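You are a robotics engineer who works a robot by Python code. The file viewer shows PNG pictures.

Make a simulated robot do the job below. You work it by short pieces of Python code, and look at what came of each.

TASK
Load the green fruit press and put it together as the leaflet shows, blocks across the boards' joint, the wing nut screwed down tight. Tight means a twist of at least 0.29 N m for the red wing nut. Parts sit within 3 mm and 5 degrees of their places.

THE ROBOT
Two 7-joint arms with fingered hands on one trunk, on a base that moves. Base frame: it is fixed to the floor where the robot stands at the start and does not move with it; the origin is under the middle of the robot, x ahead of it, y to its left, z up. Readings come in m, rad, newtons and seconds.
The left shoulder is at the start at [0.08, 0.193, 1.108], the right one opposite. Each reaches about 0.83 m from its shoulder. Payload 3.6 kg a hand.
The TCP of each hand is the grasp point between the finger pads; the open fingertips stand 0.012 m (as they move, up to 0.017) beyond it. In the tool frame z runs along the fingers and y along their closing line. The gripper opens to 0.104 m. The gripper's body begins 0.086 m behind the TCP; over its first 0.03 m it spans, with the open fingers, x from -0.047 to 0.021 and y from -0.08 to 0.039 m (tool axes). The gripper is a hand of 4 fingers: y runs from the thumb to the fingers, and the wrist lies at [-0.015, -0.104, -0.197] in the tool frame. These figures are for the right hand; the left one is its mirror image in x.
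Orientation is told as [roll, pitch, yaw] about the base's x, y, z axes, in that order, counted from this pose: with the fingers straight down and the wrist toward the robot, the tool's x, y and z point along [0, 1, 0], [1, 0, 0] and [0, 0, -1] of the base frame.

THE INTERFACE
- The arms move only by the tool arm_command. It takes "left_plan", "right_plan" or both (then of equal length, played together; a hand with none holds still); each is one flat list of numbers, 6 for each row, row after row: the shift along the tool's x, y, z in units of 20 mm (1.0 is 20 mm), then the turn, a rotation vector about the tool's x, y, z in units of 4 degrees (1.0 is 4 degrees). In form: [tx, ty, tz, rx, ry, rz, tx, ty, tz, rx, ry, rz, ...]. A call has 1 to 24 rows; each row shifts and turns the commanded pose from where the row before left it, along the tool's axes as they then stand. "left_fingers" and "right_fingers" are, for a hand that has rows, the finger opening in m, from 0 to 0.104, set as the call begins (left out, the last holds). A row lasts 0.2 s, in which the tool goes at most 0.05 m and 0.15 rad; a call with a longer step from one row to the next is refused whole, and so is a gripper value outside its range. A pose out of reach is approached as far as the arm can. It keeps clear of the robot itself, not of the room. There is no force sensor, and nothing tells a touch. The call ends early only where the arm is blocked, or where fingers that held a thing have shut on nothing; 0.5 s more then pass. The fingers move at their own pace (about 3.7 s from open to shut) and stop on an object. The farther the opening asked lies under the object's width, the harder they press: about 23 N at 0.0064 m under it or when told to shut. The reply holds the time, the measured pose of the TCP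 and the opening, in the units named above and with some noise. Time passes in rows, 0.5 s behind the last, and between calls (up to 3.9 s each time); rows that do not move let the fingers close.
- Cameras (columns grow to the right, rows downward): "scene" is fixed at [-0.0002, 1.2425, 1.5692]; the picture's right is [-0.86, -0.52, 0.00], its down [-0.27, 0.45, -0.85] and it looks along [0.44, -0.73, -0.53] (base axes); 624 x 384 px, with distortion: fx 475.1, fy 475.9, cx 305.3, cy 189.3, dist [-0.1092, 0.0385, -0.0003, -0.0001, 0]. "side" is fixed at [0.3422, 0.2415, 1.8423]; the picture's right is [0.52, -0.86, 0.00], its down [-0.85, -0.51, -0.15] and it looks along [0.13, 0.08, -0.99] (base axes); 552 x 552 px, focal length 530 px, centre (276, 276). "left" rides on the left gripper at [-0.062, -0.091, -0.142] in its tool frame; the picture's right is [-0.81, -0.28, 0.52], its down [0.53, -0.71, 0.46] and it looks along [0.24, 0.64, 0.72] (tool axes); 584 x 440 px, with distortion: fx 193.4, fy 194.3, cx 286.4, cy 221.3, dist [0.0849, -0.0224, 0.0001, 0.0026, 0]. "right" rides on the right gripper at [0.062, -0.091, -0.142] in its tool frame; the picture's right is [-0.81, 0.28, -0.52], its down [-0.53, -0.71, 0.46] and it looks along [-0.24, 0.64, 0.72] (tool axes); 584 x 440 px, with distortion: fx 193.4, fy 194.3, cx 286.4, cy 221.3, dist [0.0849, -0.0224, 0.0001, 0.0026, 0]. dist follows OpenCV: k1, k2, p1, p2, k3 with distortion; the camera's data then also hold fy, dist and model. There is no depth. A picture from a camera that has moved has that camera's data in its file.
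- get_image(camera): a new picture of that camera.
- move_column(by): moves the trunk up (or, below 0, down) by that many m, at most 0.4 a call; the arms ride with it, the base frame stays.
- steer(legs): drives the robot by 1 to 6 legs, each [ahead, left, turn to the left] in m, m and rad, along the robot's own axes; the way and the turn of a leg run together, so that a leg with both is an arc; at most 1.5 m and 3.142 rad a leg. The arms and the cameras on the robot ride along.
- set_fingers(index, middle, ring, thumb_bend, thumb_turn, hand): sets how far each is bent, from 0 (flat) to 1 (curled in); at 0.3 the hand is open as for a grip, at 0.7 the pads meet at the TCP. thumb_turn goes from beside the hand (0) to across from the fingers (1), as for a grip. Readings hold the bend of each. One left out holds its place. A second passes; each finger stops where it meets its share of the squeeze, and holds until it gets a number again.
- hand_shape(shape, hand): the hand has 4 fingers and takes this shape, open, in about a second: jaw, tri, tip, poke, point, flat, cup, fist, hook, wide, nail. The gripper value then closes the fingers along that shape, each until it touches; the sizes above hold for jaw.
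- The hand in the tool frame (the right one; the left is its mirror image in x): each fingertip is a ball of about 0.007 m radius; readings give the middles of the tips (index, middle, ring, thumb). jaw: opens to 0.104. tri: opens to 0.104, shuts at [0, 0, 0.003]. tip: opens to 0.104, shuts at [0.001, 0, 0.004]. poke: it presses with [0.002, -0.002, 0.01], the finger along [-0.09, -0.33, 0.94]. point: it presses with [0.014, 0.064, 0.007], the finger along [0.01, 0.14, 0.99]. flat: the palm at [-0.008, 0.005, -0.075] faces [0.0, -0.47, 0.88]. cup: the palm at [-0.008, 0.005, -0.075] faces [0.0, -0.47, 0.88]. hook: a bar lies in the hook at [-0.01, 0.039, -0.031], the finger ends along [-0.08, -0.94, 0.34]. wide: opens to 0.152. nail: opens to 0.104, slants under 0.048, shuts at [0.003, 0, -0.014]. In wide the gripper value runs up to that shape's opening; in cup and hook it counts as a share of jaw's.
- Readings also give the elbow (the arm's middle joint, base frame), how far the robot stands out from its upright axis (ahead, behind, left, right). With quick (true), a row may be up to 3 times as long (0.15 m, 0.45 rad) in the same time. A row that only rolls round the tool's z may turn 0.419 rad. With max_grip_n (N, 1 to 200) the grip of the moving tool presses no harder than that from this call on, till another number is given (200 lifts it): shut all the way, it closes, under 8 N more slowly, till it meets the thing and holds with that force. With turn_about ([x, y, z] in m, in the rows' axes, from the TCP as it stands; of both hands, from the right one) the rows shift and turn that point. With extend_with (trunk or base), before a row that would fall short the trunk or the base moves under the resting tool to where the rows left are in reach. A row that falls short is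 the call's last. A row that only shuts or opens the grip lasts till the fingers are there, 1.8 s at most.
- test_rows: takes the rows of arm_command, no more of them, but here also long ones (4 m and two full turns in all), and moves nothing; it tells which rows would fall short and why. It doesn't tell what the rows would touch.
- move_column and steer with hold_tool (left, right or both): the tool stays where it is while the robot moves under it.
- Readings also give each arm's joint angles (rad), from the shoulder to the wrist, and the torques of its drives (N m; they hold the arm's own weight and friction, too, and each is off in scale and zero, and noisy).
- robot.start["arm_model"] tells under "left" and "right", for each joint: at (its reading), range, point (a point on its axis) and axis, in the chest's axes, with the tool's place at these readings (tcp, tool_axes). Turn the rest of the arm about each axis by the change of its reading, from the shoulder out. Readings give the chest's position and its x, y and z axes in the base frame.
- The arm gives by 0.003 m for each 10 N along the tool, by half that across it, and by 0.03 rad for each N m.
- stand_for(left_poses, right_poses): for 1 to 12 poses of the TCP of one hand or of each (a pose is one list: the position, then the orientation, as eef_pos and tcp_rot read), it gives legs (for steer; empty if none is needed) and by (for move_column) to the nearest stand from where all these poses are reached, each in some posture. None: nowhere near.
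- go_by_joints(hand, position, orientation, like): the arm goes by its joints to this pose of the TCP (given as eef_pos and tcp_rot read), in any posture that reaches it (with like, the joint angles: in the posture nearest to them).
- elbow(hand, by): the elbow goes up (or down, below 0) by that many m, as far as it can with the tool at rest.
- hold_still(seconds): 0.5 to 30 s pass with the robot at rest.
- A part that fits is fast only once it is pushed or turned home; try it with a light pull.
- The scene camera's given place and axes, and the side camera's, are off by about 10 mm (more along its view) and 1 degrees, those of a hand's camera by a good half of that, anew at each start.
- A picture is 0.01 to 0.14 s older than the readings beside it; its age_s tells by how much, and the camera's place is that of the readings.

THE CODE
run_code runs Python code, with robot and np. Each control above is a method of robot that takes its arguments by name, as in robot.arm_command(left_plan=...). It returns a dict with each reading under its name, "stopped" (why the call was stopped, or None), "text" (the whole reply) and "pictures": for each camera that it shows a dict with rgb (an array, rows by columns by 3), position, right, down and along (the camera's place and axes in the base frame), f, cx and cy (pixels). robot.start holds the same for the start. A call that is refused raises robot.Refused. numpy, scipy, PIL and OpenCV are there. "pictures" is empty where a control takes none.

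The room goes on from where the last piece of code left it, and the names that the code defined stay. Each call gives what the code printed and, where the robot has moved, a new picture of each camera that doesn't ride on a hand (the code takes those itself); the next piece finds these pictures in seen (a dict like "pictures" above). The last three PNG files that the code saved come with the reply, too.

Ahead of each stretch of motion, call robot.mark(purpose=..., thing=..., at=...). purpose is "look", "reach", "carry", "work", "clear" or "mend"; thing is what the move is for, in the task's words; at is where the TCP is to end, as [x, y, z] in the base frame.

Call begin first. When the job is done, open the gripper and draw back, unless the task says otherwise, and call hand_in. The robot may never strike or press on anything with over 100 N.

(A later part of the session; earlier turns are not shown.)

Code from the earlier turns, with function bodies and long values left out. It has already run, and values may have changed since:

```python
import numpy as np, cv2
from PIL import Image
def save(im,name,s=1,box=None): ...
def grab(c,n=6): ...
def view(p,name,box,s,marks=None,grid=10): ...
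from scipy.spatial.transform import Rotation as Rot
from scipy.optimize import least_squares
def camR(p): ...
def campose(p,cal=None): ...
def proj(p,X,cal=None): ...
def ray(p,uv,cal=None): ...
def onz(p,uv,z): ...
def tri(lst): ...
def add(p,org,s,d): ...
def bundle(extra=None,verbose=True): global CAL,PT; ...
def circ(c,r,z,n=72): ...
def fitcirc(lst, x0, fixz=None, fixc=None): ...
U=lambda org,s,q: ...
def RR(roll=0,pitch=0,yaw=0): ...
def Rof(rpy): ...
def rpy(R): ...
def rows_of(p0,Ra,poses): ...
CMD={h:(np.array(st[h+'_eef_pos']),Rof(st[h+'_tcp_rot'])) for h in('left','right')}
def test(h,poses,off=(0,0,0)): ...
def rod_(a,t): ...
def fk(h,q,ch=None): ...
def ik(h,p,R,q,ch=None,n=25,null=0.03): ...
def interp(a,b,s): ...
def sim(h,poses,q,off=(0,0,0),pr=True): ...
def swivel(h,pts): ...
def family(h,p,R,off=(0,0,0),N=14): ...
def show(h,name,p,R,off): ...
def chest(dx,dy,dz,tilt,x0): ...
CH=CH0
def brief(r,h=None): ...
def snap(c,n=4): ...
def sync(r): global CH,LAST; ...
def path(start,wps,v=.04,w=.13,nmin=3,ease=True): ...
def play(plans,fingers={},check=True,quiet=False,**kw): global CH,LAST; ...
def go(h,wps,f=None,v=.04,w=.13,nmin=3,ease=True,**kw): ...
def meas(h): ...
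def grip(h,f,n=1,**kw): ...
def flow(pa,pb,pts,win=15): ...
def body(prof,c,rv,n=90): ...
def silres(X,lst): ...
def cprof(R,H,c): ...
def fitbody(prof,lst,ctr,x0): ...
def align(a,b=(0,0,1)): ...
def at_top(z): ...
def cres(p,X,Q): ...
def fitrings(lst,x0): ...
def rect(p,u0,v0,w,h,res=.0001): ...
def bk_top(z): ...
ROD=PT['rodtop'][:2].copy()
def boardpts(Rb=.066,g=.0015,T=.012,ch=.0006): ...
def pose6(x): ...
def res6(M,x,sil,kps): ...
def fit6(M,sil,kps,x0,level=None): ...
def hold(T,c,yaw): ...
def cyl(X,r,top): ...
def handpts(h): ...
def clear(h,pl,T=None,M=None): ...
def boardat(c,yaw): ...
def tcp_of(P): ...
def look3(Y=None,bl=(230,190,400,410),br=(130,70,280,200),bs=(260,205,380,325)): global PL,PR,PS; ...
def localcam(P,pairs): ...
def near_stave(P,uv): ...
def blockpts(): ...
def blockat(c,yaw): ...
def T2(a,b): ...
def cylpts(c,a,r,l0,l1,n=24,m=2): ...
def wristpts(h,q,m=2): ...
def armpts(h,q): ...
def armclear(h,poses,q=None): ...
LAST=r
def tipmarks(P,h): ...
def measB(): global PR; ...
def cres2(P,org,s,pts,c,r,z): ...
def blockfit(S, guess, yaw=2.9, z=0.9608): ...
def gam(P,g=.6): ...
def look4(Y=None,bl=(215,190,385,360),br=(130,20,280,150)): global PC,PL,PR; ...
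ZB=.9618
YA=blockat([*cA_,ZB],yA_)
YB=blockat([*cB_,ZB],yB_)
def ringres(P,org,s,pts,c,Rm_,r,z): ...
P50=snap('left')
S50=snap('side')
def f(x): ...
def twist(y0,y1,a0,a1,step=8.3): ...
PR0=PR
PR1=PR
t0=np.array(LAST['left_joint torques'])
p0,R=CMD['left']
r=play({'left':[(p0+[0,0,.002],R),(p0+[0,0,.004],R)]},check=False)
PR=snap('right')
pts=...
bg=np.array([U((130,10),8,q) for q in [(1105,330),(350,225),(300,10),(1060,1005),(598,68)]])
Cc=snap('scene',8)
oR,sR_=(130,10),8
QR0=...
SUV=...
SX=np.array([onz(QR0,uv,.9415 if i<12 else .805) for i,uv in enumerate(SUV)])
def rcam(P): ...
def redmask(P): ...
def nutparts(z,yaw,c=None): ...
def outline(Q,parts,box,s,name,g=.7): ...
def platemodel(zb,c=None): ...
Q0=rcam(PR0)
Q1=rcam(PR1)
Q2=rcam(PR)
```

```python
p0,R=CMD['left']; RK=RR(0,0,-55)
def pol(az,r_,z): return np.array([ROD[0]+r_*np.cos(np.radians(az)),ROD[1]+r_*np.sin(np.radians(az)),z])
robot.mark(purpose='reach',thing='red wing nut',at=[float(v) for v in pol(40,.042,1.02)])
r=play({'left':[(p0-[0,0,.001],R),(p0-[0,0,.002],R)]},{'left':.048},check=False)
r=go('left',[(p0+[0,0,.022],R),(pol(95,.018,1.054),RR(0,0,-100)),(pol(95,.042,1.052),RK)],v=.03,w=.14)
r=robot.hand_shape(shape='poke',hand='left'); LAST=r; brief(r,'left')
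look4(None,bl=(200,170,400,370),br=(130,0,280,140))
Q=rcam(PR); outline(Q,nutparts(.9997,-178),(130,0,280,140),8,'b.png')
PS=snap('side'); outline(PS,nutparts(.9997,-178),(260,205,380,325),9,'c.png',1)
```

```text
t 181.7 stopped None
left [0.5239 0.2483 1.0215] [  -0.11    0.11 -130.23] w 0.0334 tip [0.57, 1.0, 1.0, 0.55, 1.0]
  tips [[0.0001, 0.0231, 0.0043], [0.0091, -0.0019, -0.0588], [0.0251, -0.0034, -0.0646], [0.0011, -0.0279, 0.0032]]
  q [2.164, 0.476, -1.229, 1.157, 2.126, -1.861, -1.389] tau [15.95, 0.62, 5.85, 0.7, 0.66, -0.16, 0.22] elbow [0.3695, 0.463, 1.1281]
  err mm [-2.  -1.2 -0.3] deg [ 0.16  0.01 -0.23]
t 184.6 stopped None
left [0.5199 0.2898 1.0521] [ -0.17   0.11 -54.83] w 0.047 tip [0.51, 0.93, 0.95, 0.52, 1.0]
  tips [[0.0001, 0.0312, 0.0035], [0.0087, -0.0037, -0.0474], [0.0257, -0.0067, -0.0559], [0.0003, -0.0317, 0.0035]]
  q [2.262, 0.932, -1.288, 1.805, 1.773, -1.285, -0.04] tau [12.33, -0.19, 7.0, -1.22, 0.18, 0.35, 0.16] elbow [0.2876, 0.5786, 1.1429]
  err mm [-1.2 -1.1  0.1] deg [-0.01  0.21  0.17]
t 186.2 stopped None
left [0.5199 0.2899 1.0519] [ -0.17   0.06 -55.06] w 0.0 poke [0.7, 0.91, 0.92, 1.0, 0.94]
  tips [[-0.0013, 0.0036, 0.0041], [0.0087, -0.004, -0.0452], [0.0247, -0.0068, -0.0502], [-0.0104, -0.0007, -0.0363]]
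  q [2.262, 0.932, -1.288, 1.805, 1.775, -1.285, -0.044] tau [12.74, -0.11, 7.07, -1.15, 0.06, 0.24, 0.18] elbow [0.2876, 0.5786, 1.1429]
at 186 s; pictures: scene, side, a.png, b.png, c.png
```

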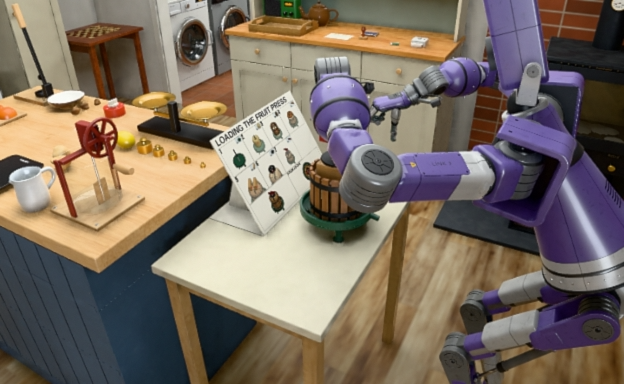

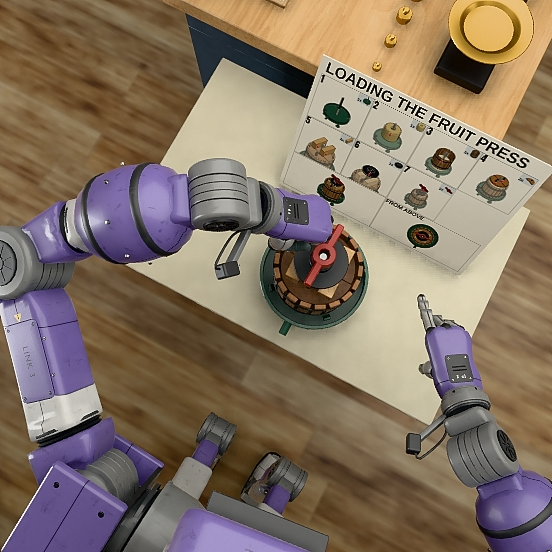

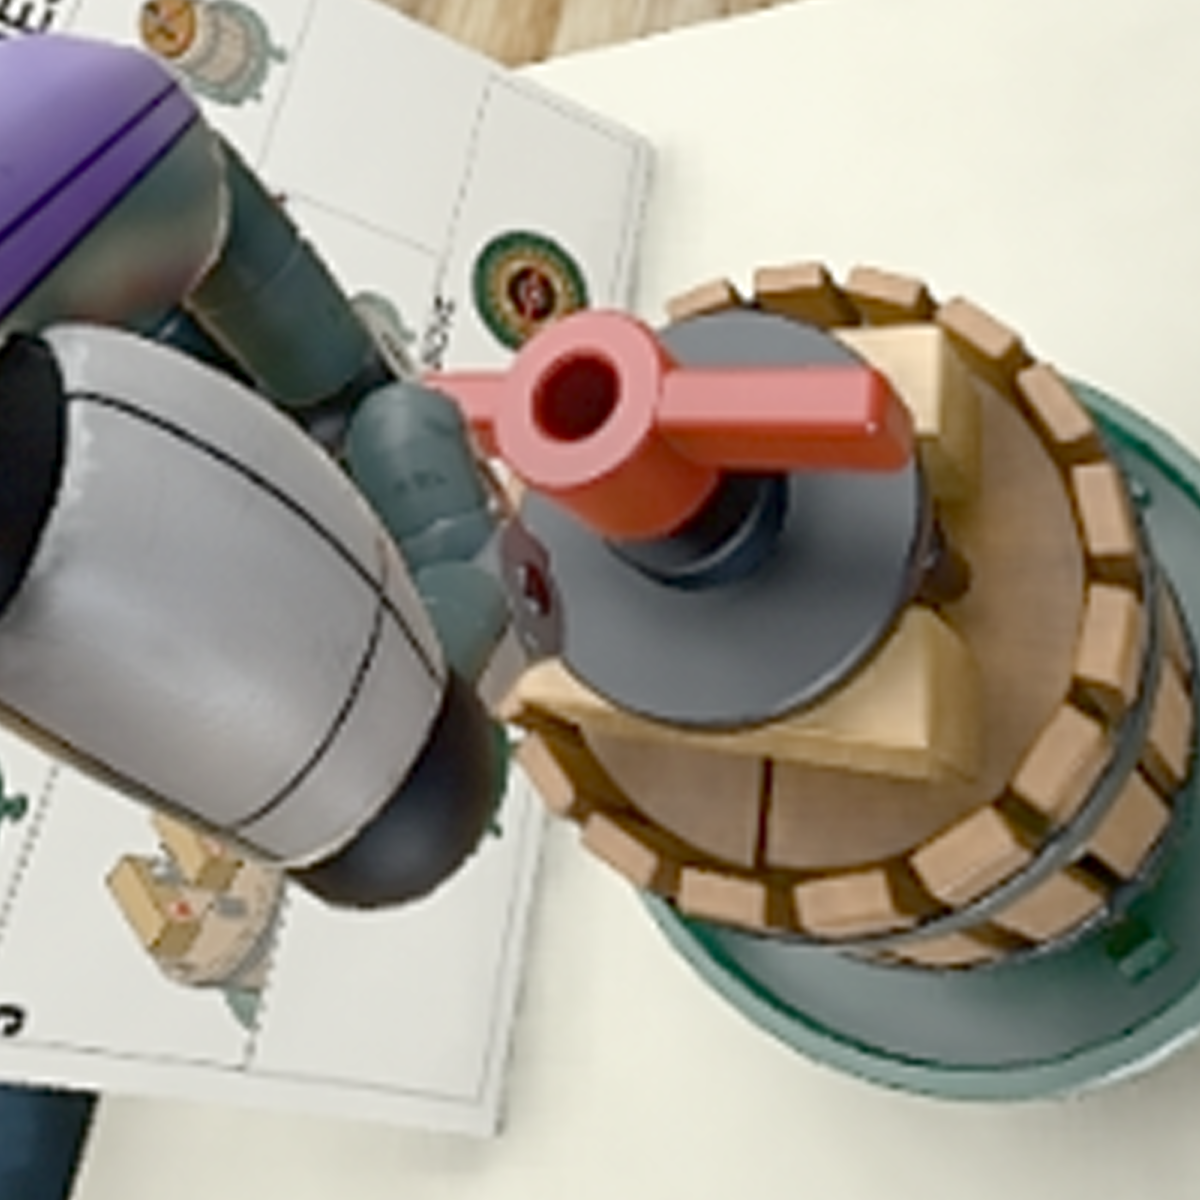

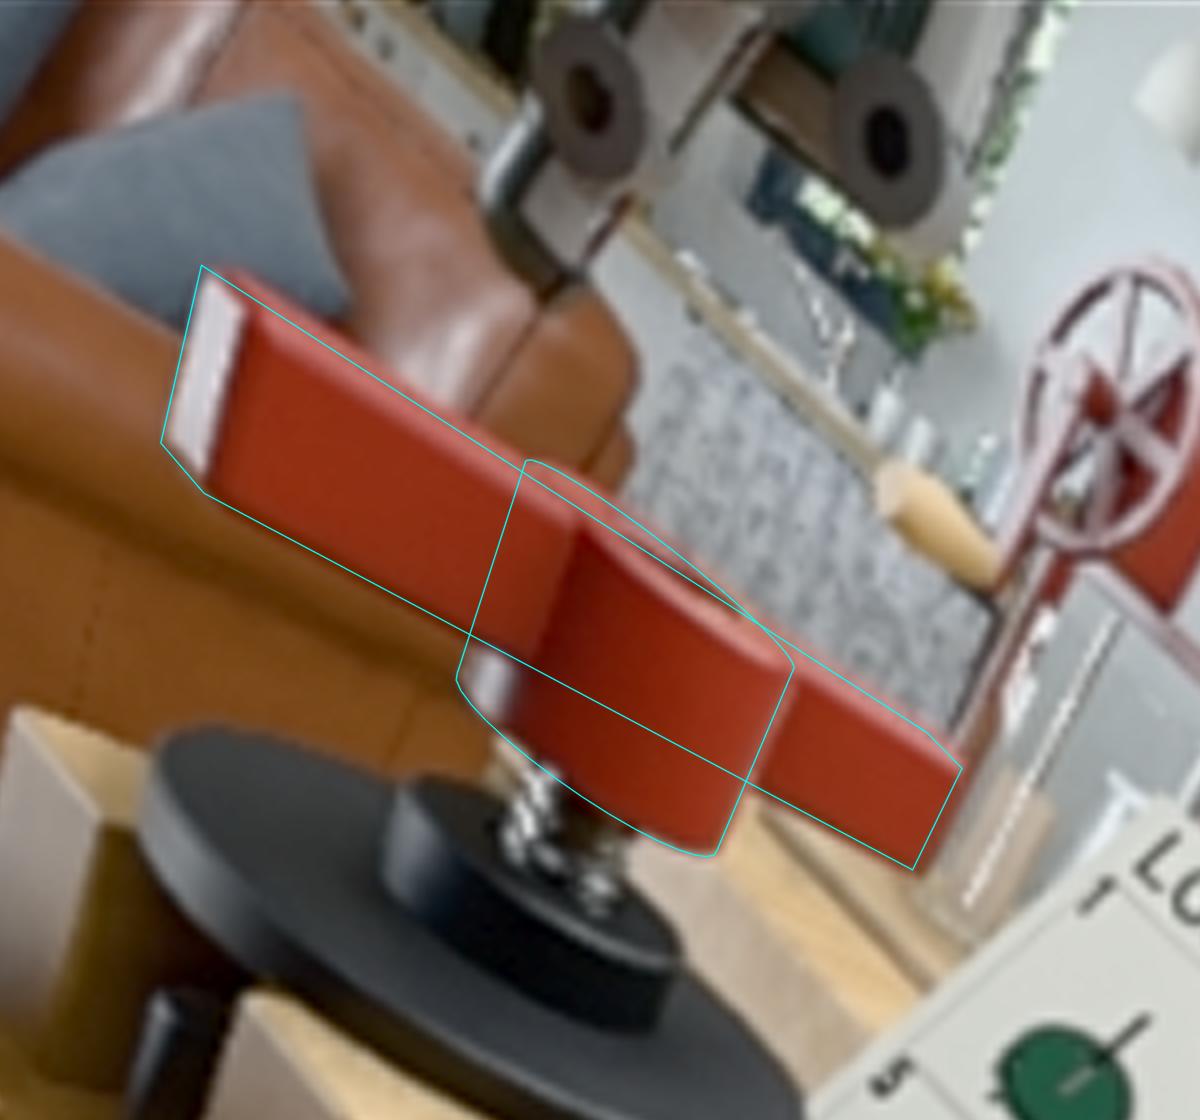

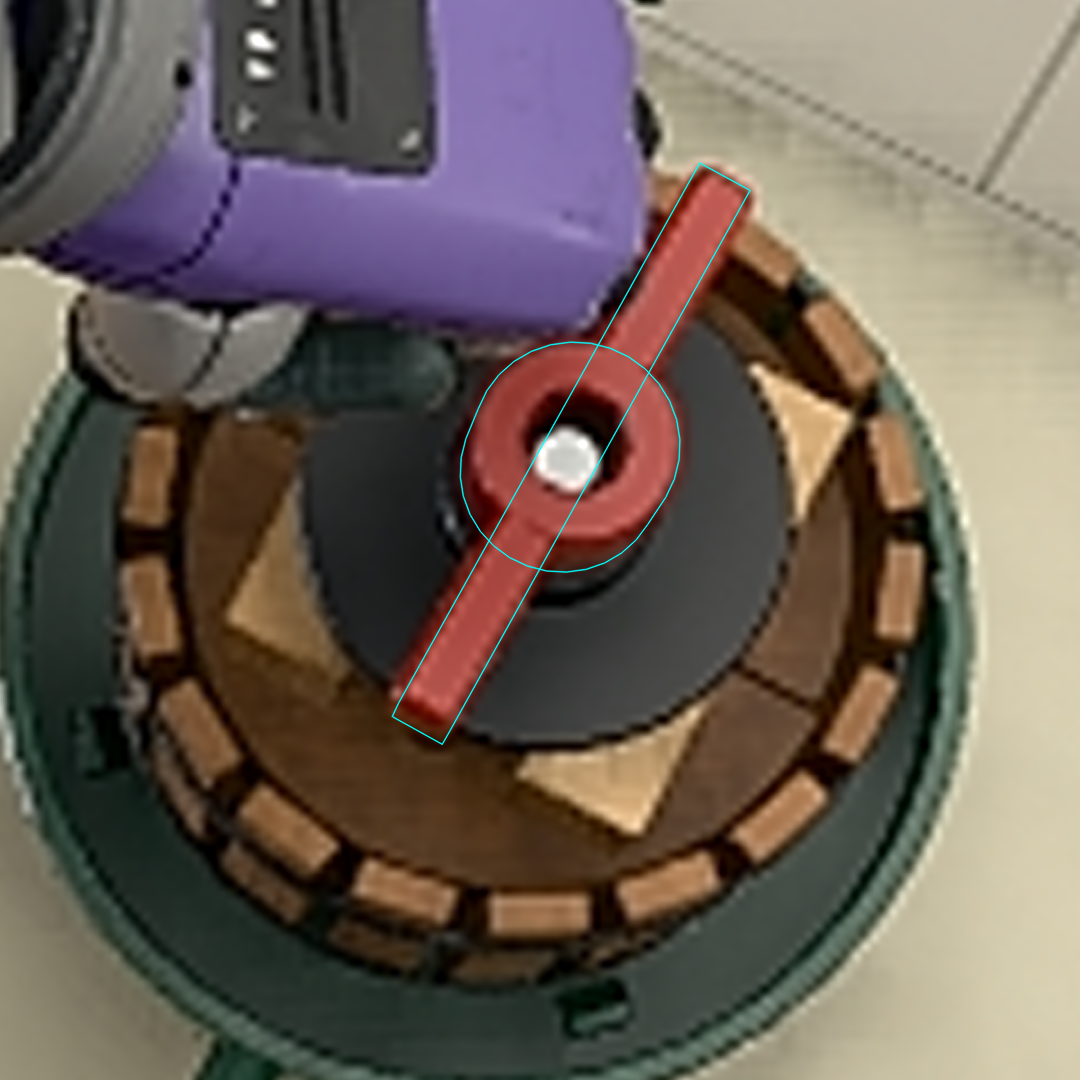

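```python
robot.mark(purpose='work',thing='red wing nut',at=[float(v) for v in pol(19,.043,1.012)])
TIP=np.array([-.0018,.002,.004]); COMP=np.array([.0008,.0013,0])
def ball(az,r_,z,R=None):
    R=RK if R is None else R
    return (pol(az,r_,z)-R@TIP+COMP,R)
pl=[ball(85,.043,1.036),ball(58,.043,1.021),ball(24,.043,1.017)]
wt=np.r_[.8,np.ones(18),.75,.4]; az=24-np.cumsum(wt)/wt.sum()*725
pl+=[ball(a,.044,1.017+min(0,a-19)/360*.0047) for a in az]; print(len(pl),np.diff(az).round(0))
r=play({'left':pl}); AZ=az[-1]
look4(None,bl=(200,170,400,370),br=(130,0,280,140))
Q=rcam(PR); outline(Q,nutparts(.9997-.01,2),(130,10,280,150),8,'b.png')
PS=snap('side'); outline(PS,nutparts(.9897,2),(260,205,380,325),9,'c.png',1)
```

```text
24 [-36. -36. -36. -36. -36. -36. -36. -36. -36. -36. -36. -36. -36. -36. -36. -36. -36. -36. -27. -15.]
t 191.5 stopped None
left [0.5651 0.2661 1.0118] [ -0.29   0.06 -55.06] w 0.0 poke [0.74, 0.93, 0.95, 1.0, 1.0]
  tips [[-0.0038, -0.0062, 0.0004], [0.0094, -0.004, -0.047], [0.0249, -0.0065, -0.0551], [-0.0056, -0.0031, -0.041]]
  q [2.215, 0.813, -1.37, 1.656, 1.721, -1.187, -0.105] tau [12.94, -0.12, 6.35, -0.27, 0.02, 0.42, 0.25] elbow [0.3139, 0.5515, 1.1334]
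  err mm [-2.4 -1.2  0.2] deg [-0.12  0.27 -0.06]
at 192 s; pictures: scene, side, a.png, b.png, c.png
```

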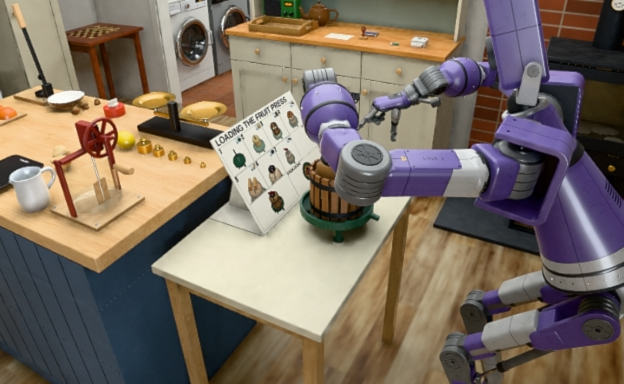

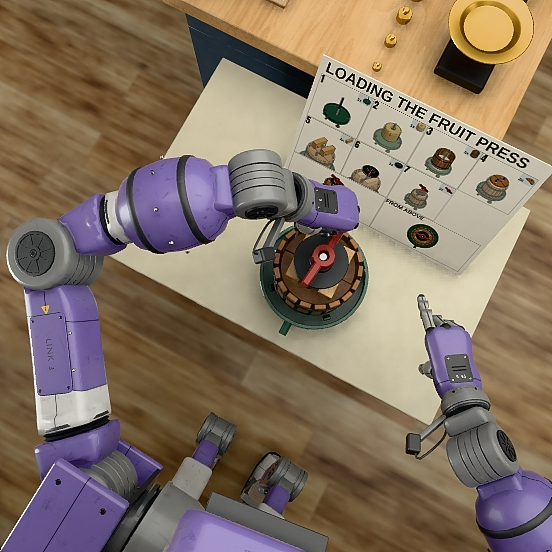

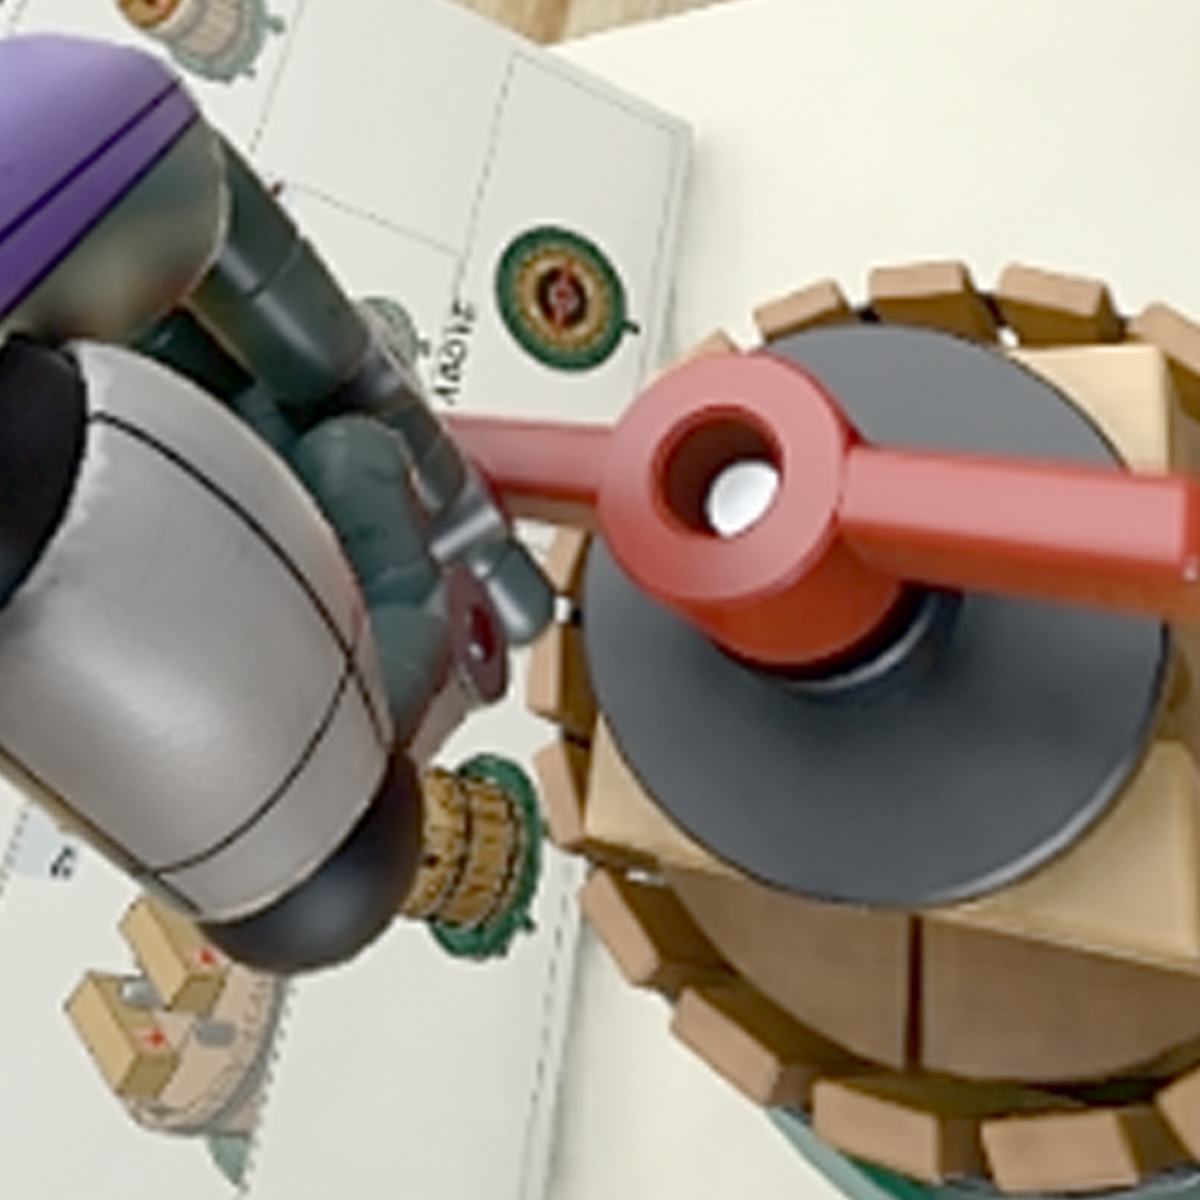

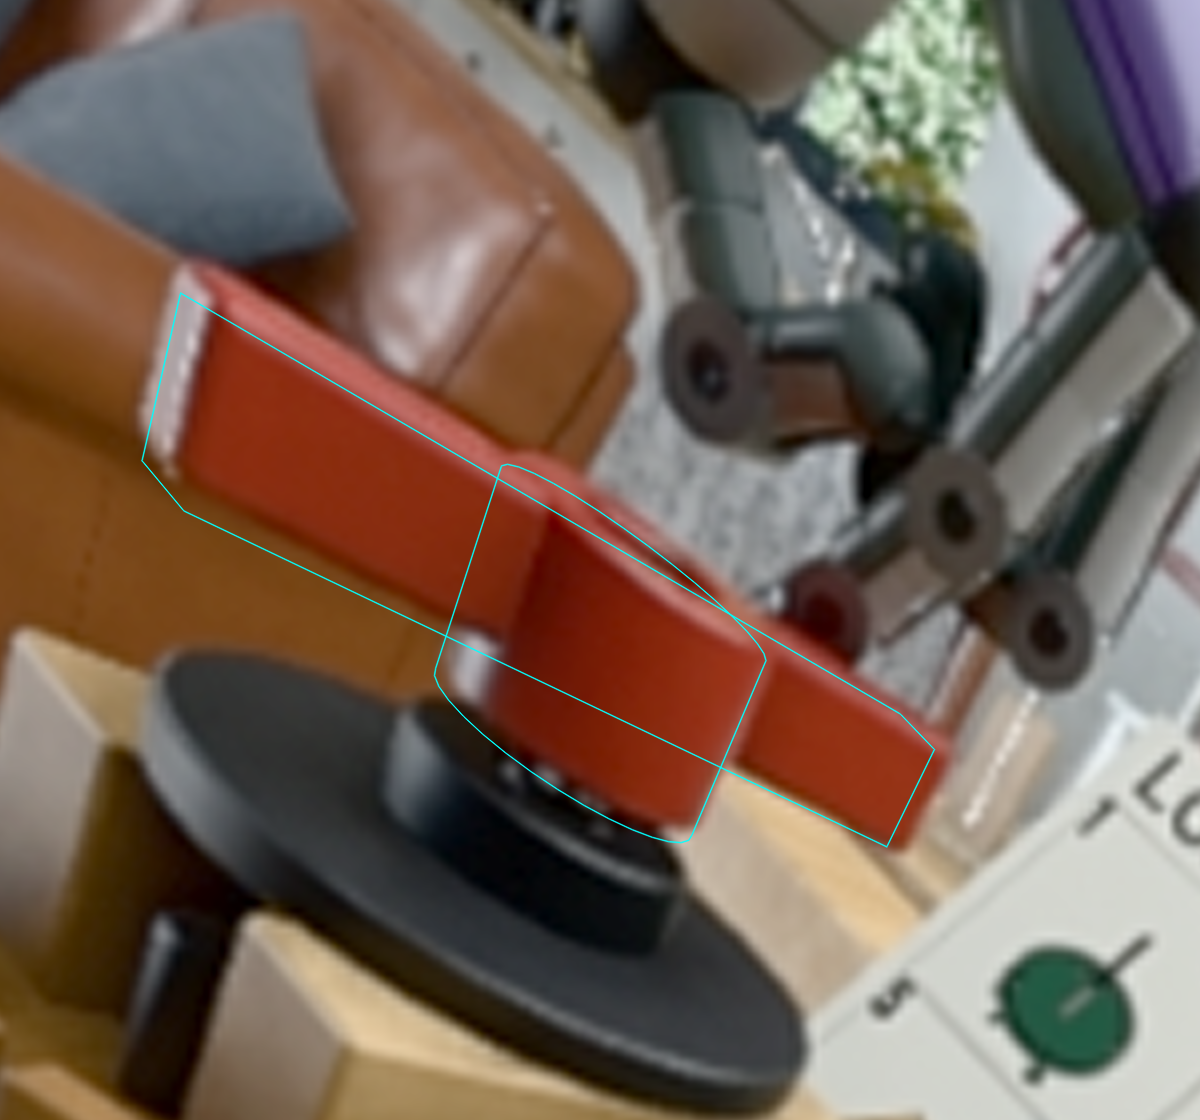

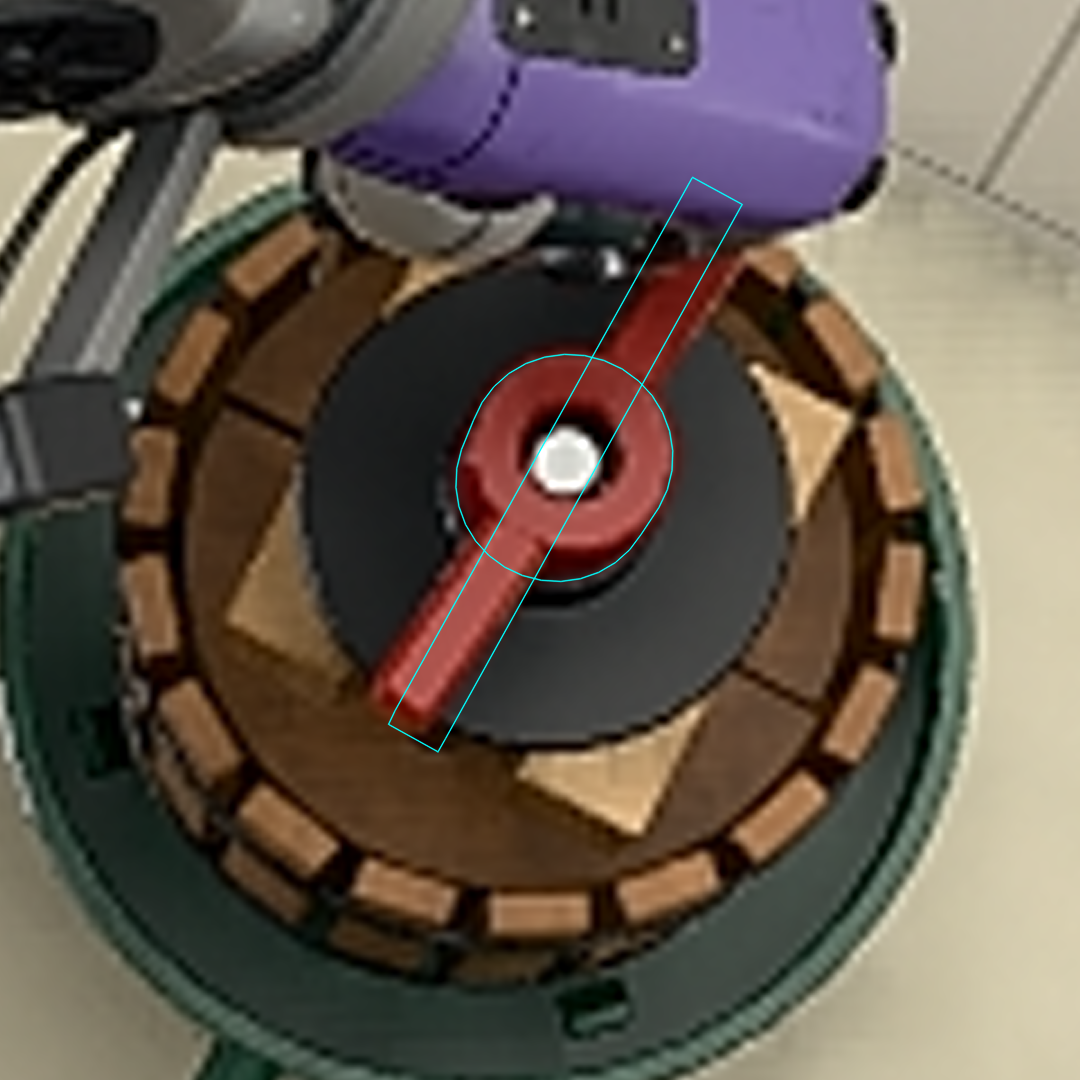

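```python
TIP=np.array([-.0025,0,.003]); z0=CMD['left'][0][2]-.003
wt=np.r_[.4,.75,np.ones(15),.75,.4]; az=AZ-np.cumsum(wt)/wt.sum()*630
robot.mark(purpose='work',thing='red wing nut',at=[float(v) for v in pol(az[-1],.043,1.004)])
pl=[ball(a,.044,z0+(a-AZ)/360*.0044) for a in az]
r=play({'left':pl}); AZ=az[-1]
look4(None,bl=(200,170,400,370),br=(130,0,280,140))
Q=rcam(PR); outline(Q,nutparts(.9847,90)+platemodel(ZB)[2:],(150,40,250,140),11,'b.png')
PS=snap('side'); outline(PS,nutparts(.9847,90)+[YA[:4],YB[:4]],(260,205,380,325),9,'c.png',1)
```

```text
t 196.1 stopped None
left [0.508  0.2893 1.0043] [ -0.52   0.11 -55.18] w 0.0 poke [0.76, 0.93, 0.95, 1.0, 1.0]
  tips [[-0.005, -0.0109, -0.0029], [0.0094, -0.004, -0.047], [0.0249, -0.0065, -0.0551], [-0.0056, -0.0031, -0.041]]
  q [2.201, 0.993, -1.353, 1.908, 1.726, -1.176, -0.028] tau [13.26, 2.48, 8.02, -4.71, -2.49, 0.76, -0.21] elbow [0.2703, 0.59, 1.1267]
  err mm [-5.3 -4.1  0.4] deg [-0.2   0.49 -0.18]
at 196 s; pictures: scene, side, a.png, b.png, c.png
```

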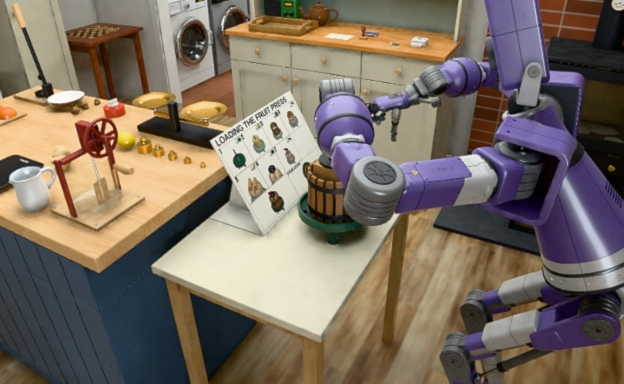

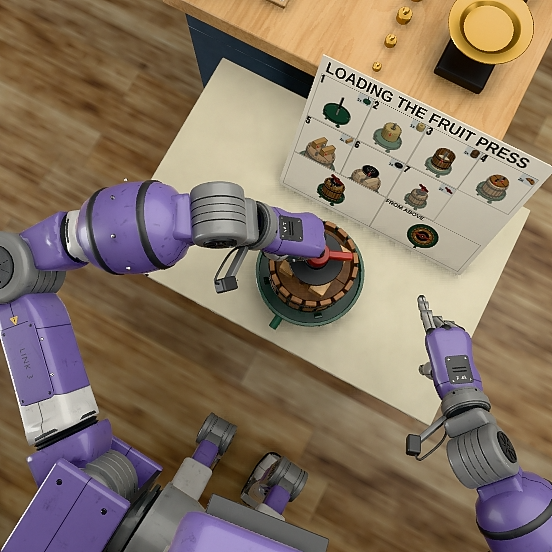

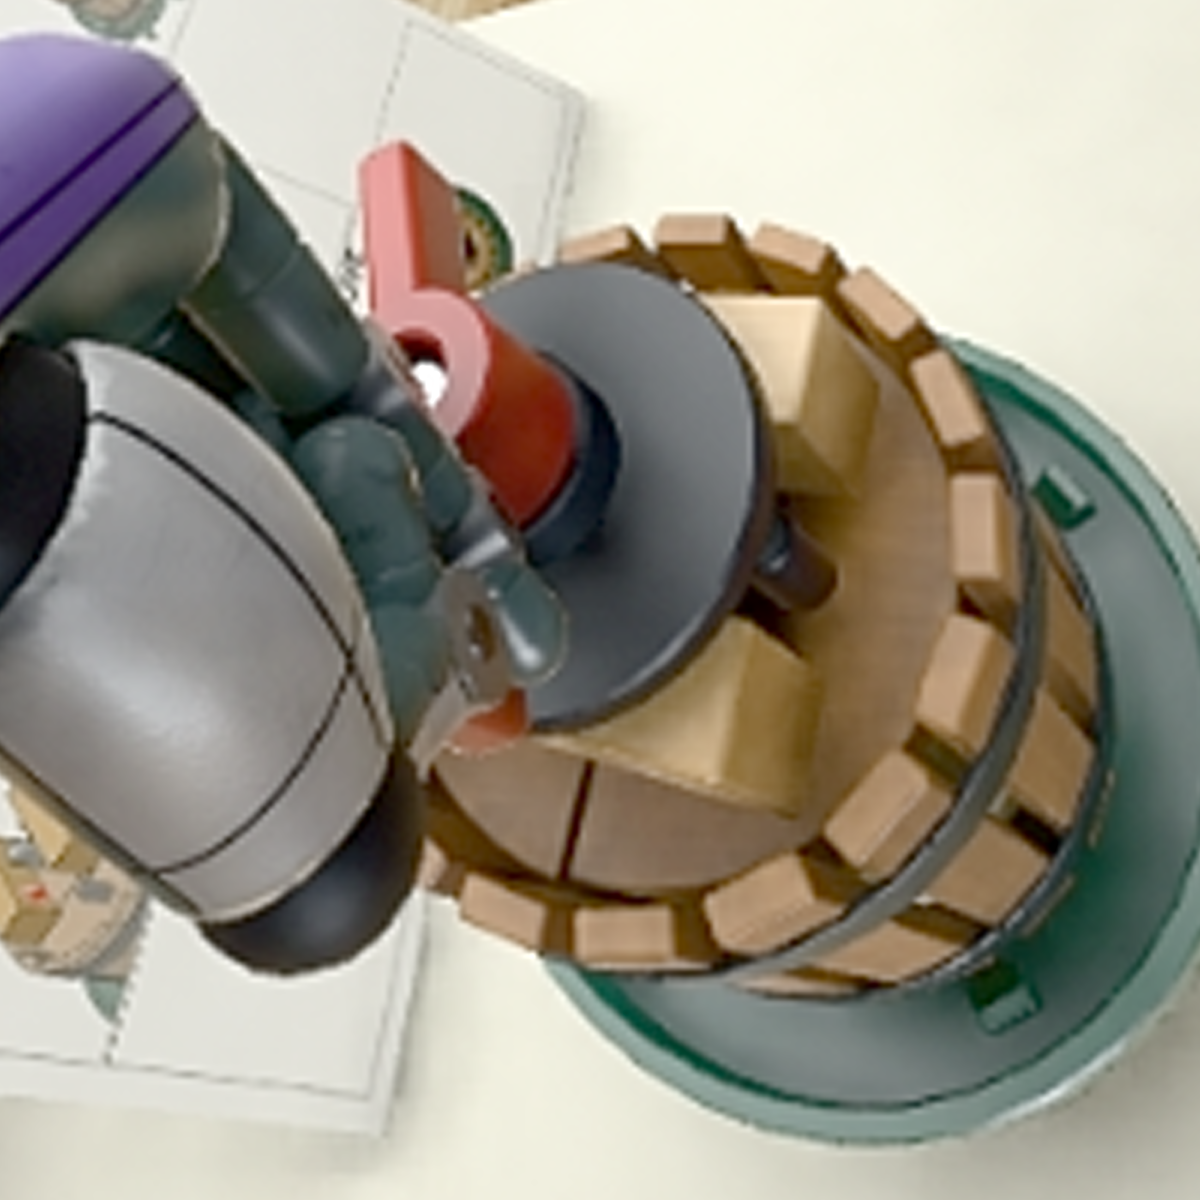

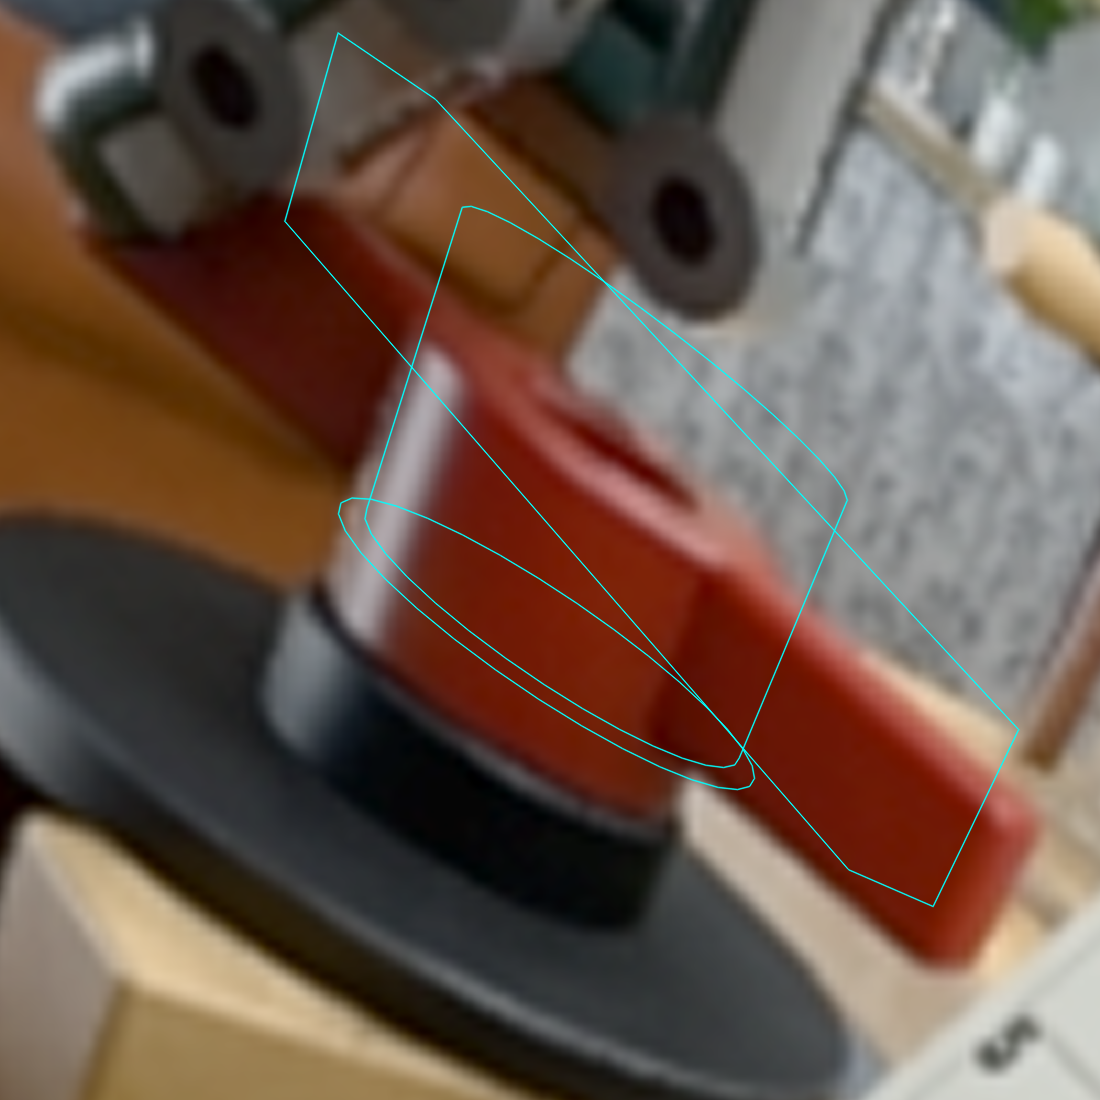

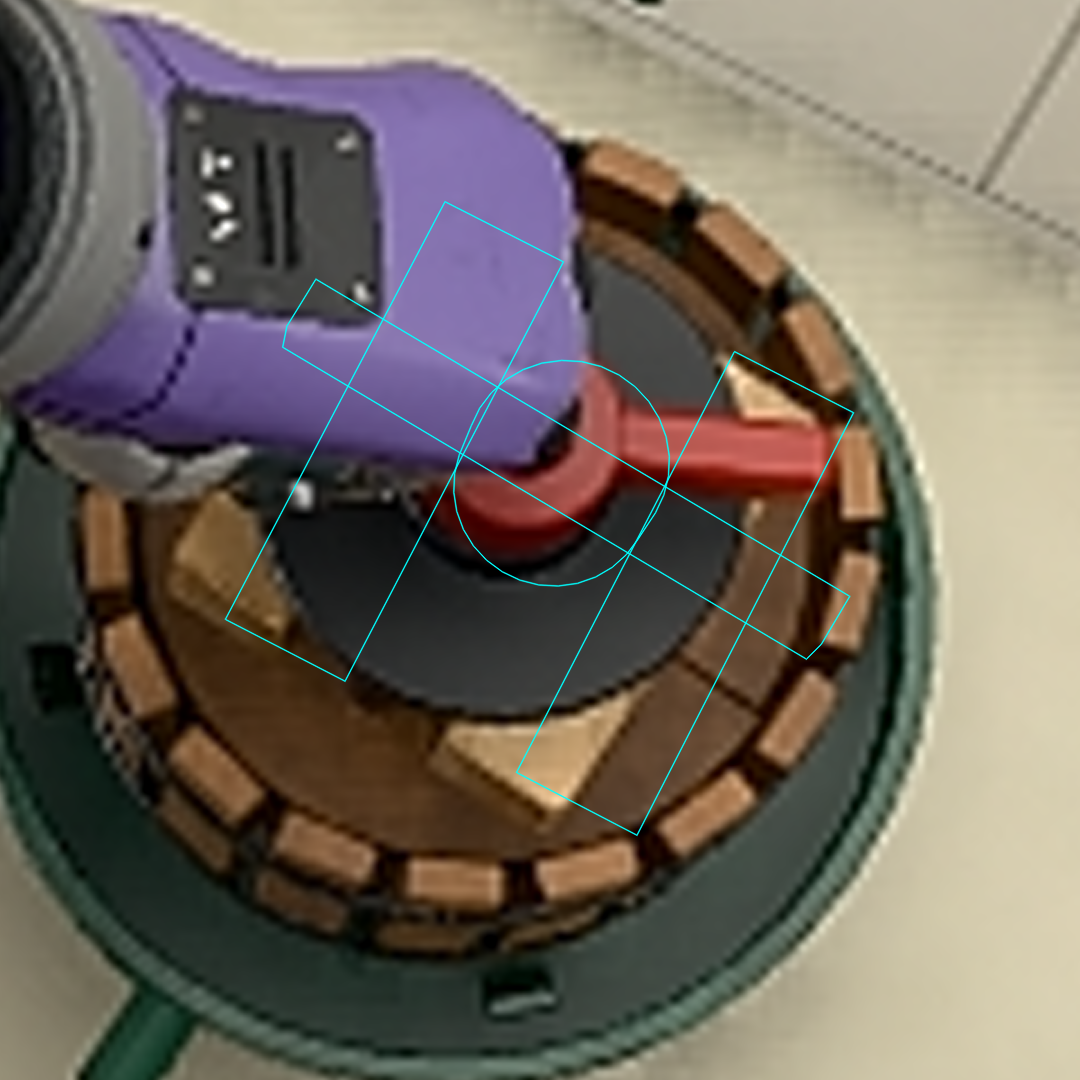

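```python
def jac(h,q,pt):
    p,R,J,Ax=fk(h,np.array(q),CH); J=np.array(J); Ax=np.array(Ax); return np.c_[np.cross(Ax,pt-J),Ax]
p,R=meas('left'); tip=p+R@np.array(LAST['left_fingertips'][0]); print(tip)
Jm=jac('left',LAST['left_joint angles'],tip); dt=np.array(LAST['left_joint torques'])-[12.2,.1,7.2,-1.1,.05,.3,.19]
SIG=np.array([.6,.6,.4,.35,.15,.15,.04])
F=np.linalg.lstsq(Jm[:,:3]/SIG[:,None],dt/SIG,rcond=None)[0]; print('force on world',F,Jm[:,:3]@F-dt)
Cn=snap('scene',8); view(gam(Cn,.7),'a.png',(290,170,390,260),11)
view(gam(PR,.7),'b.png',(0,0,400,400),3)
a=view(S50,'c.png',(245,205,385,345),5); b=view(PS,'c.png',(245,205,385,345),5); Image.fromarray(np.c_[a.transpose(0,2,1),b.transpose(0,2,1)].transpose(0,2,1)).save('c.png')
LOADED=dict(PS=PS,PR=PR,PL=PL,PC=Cn,r=LAST)
```

```text
[0.4977 0.2954 1.0073]
force on world [10.4688  4.7231  0.3895] [ 0.1632  0.0752 -0.1409 -0.1092  0.1544  0.0589 -0.0408]
at 196 s; pictures: a.png, b.png, c.png
```

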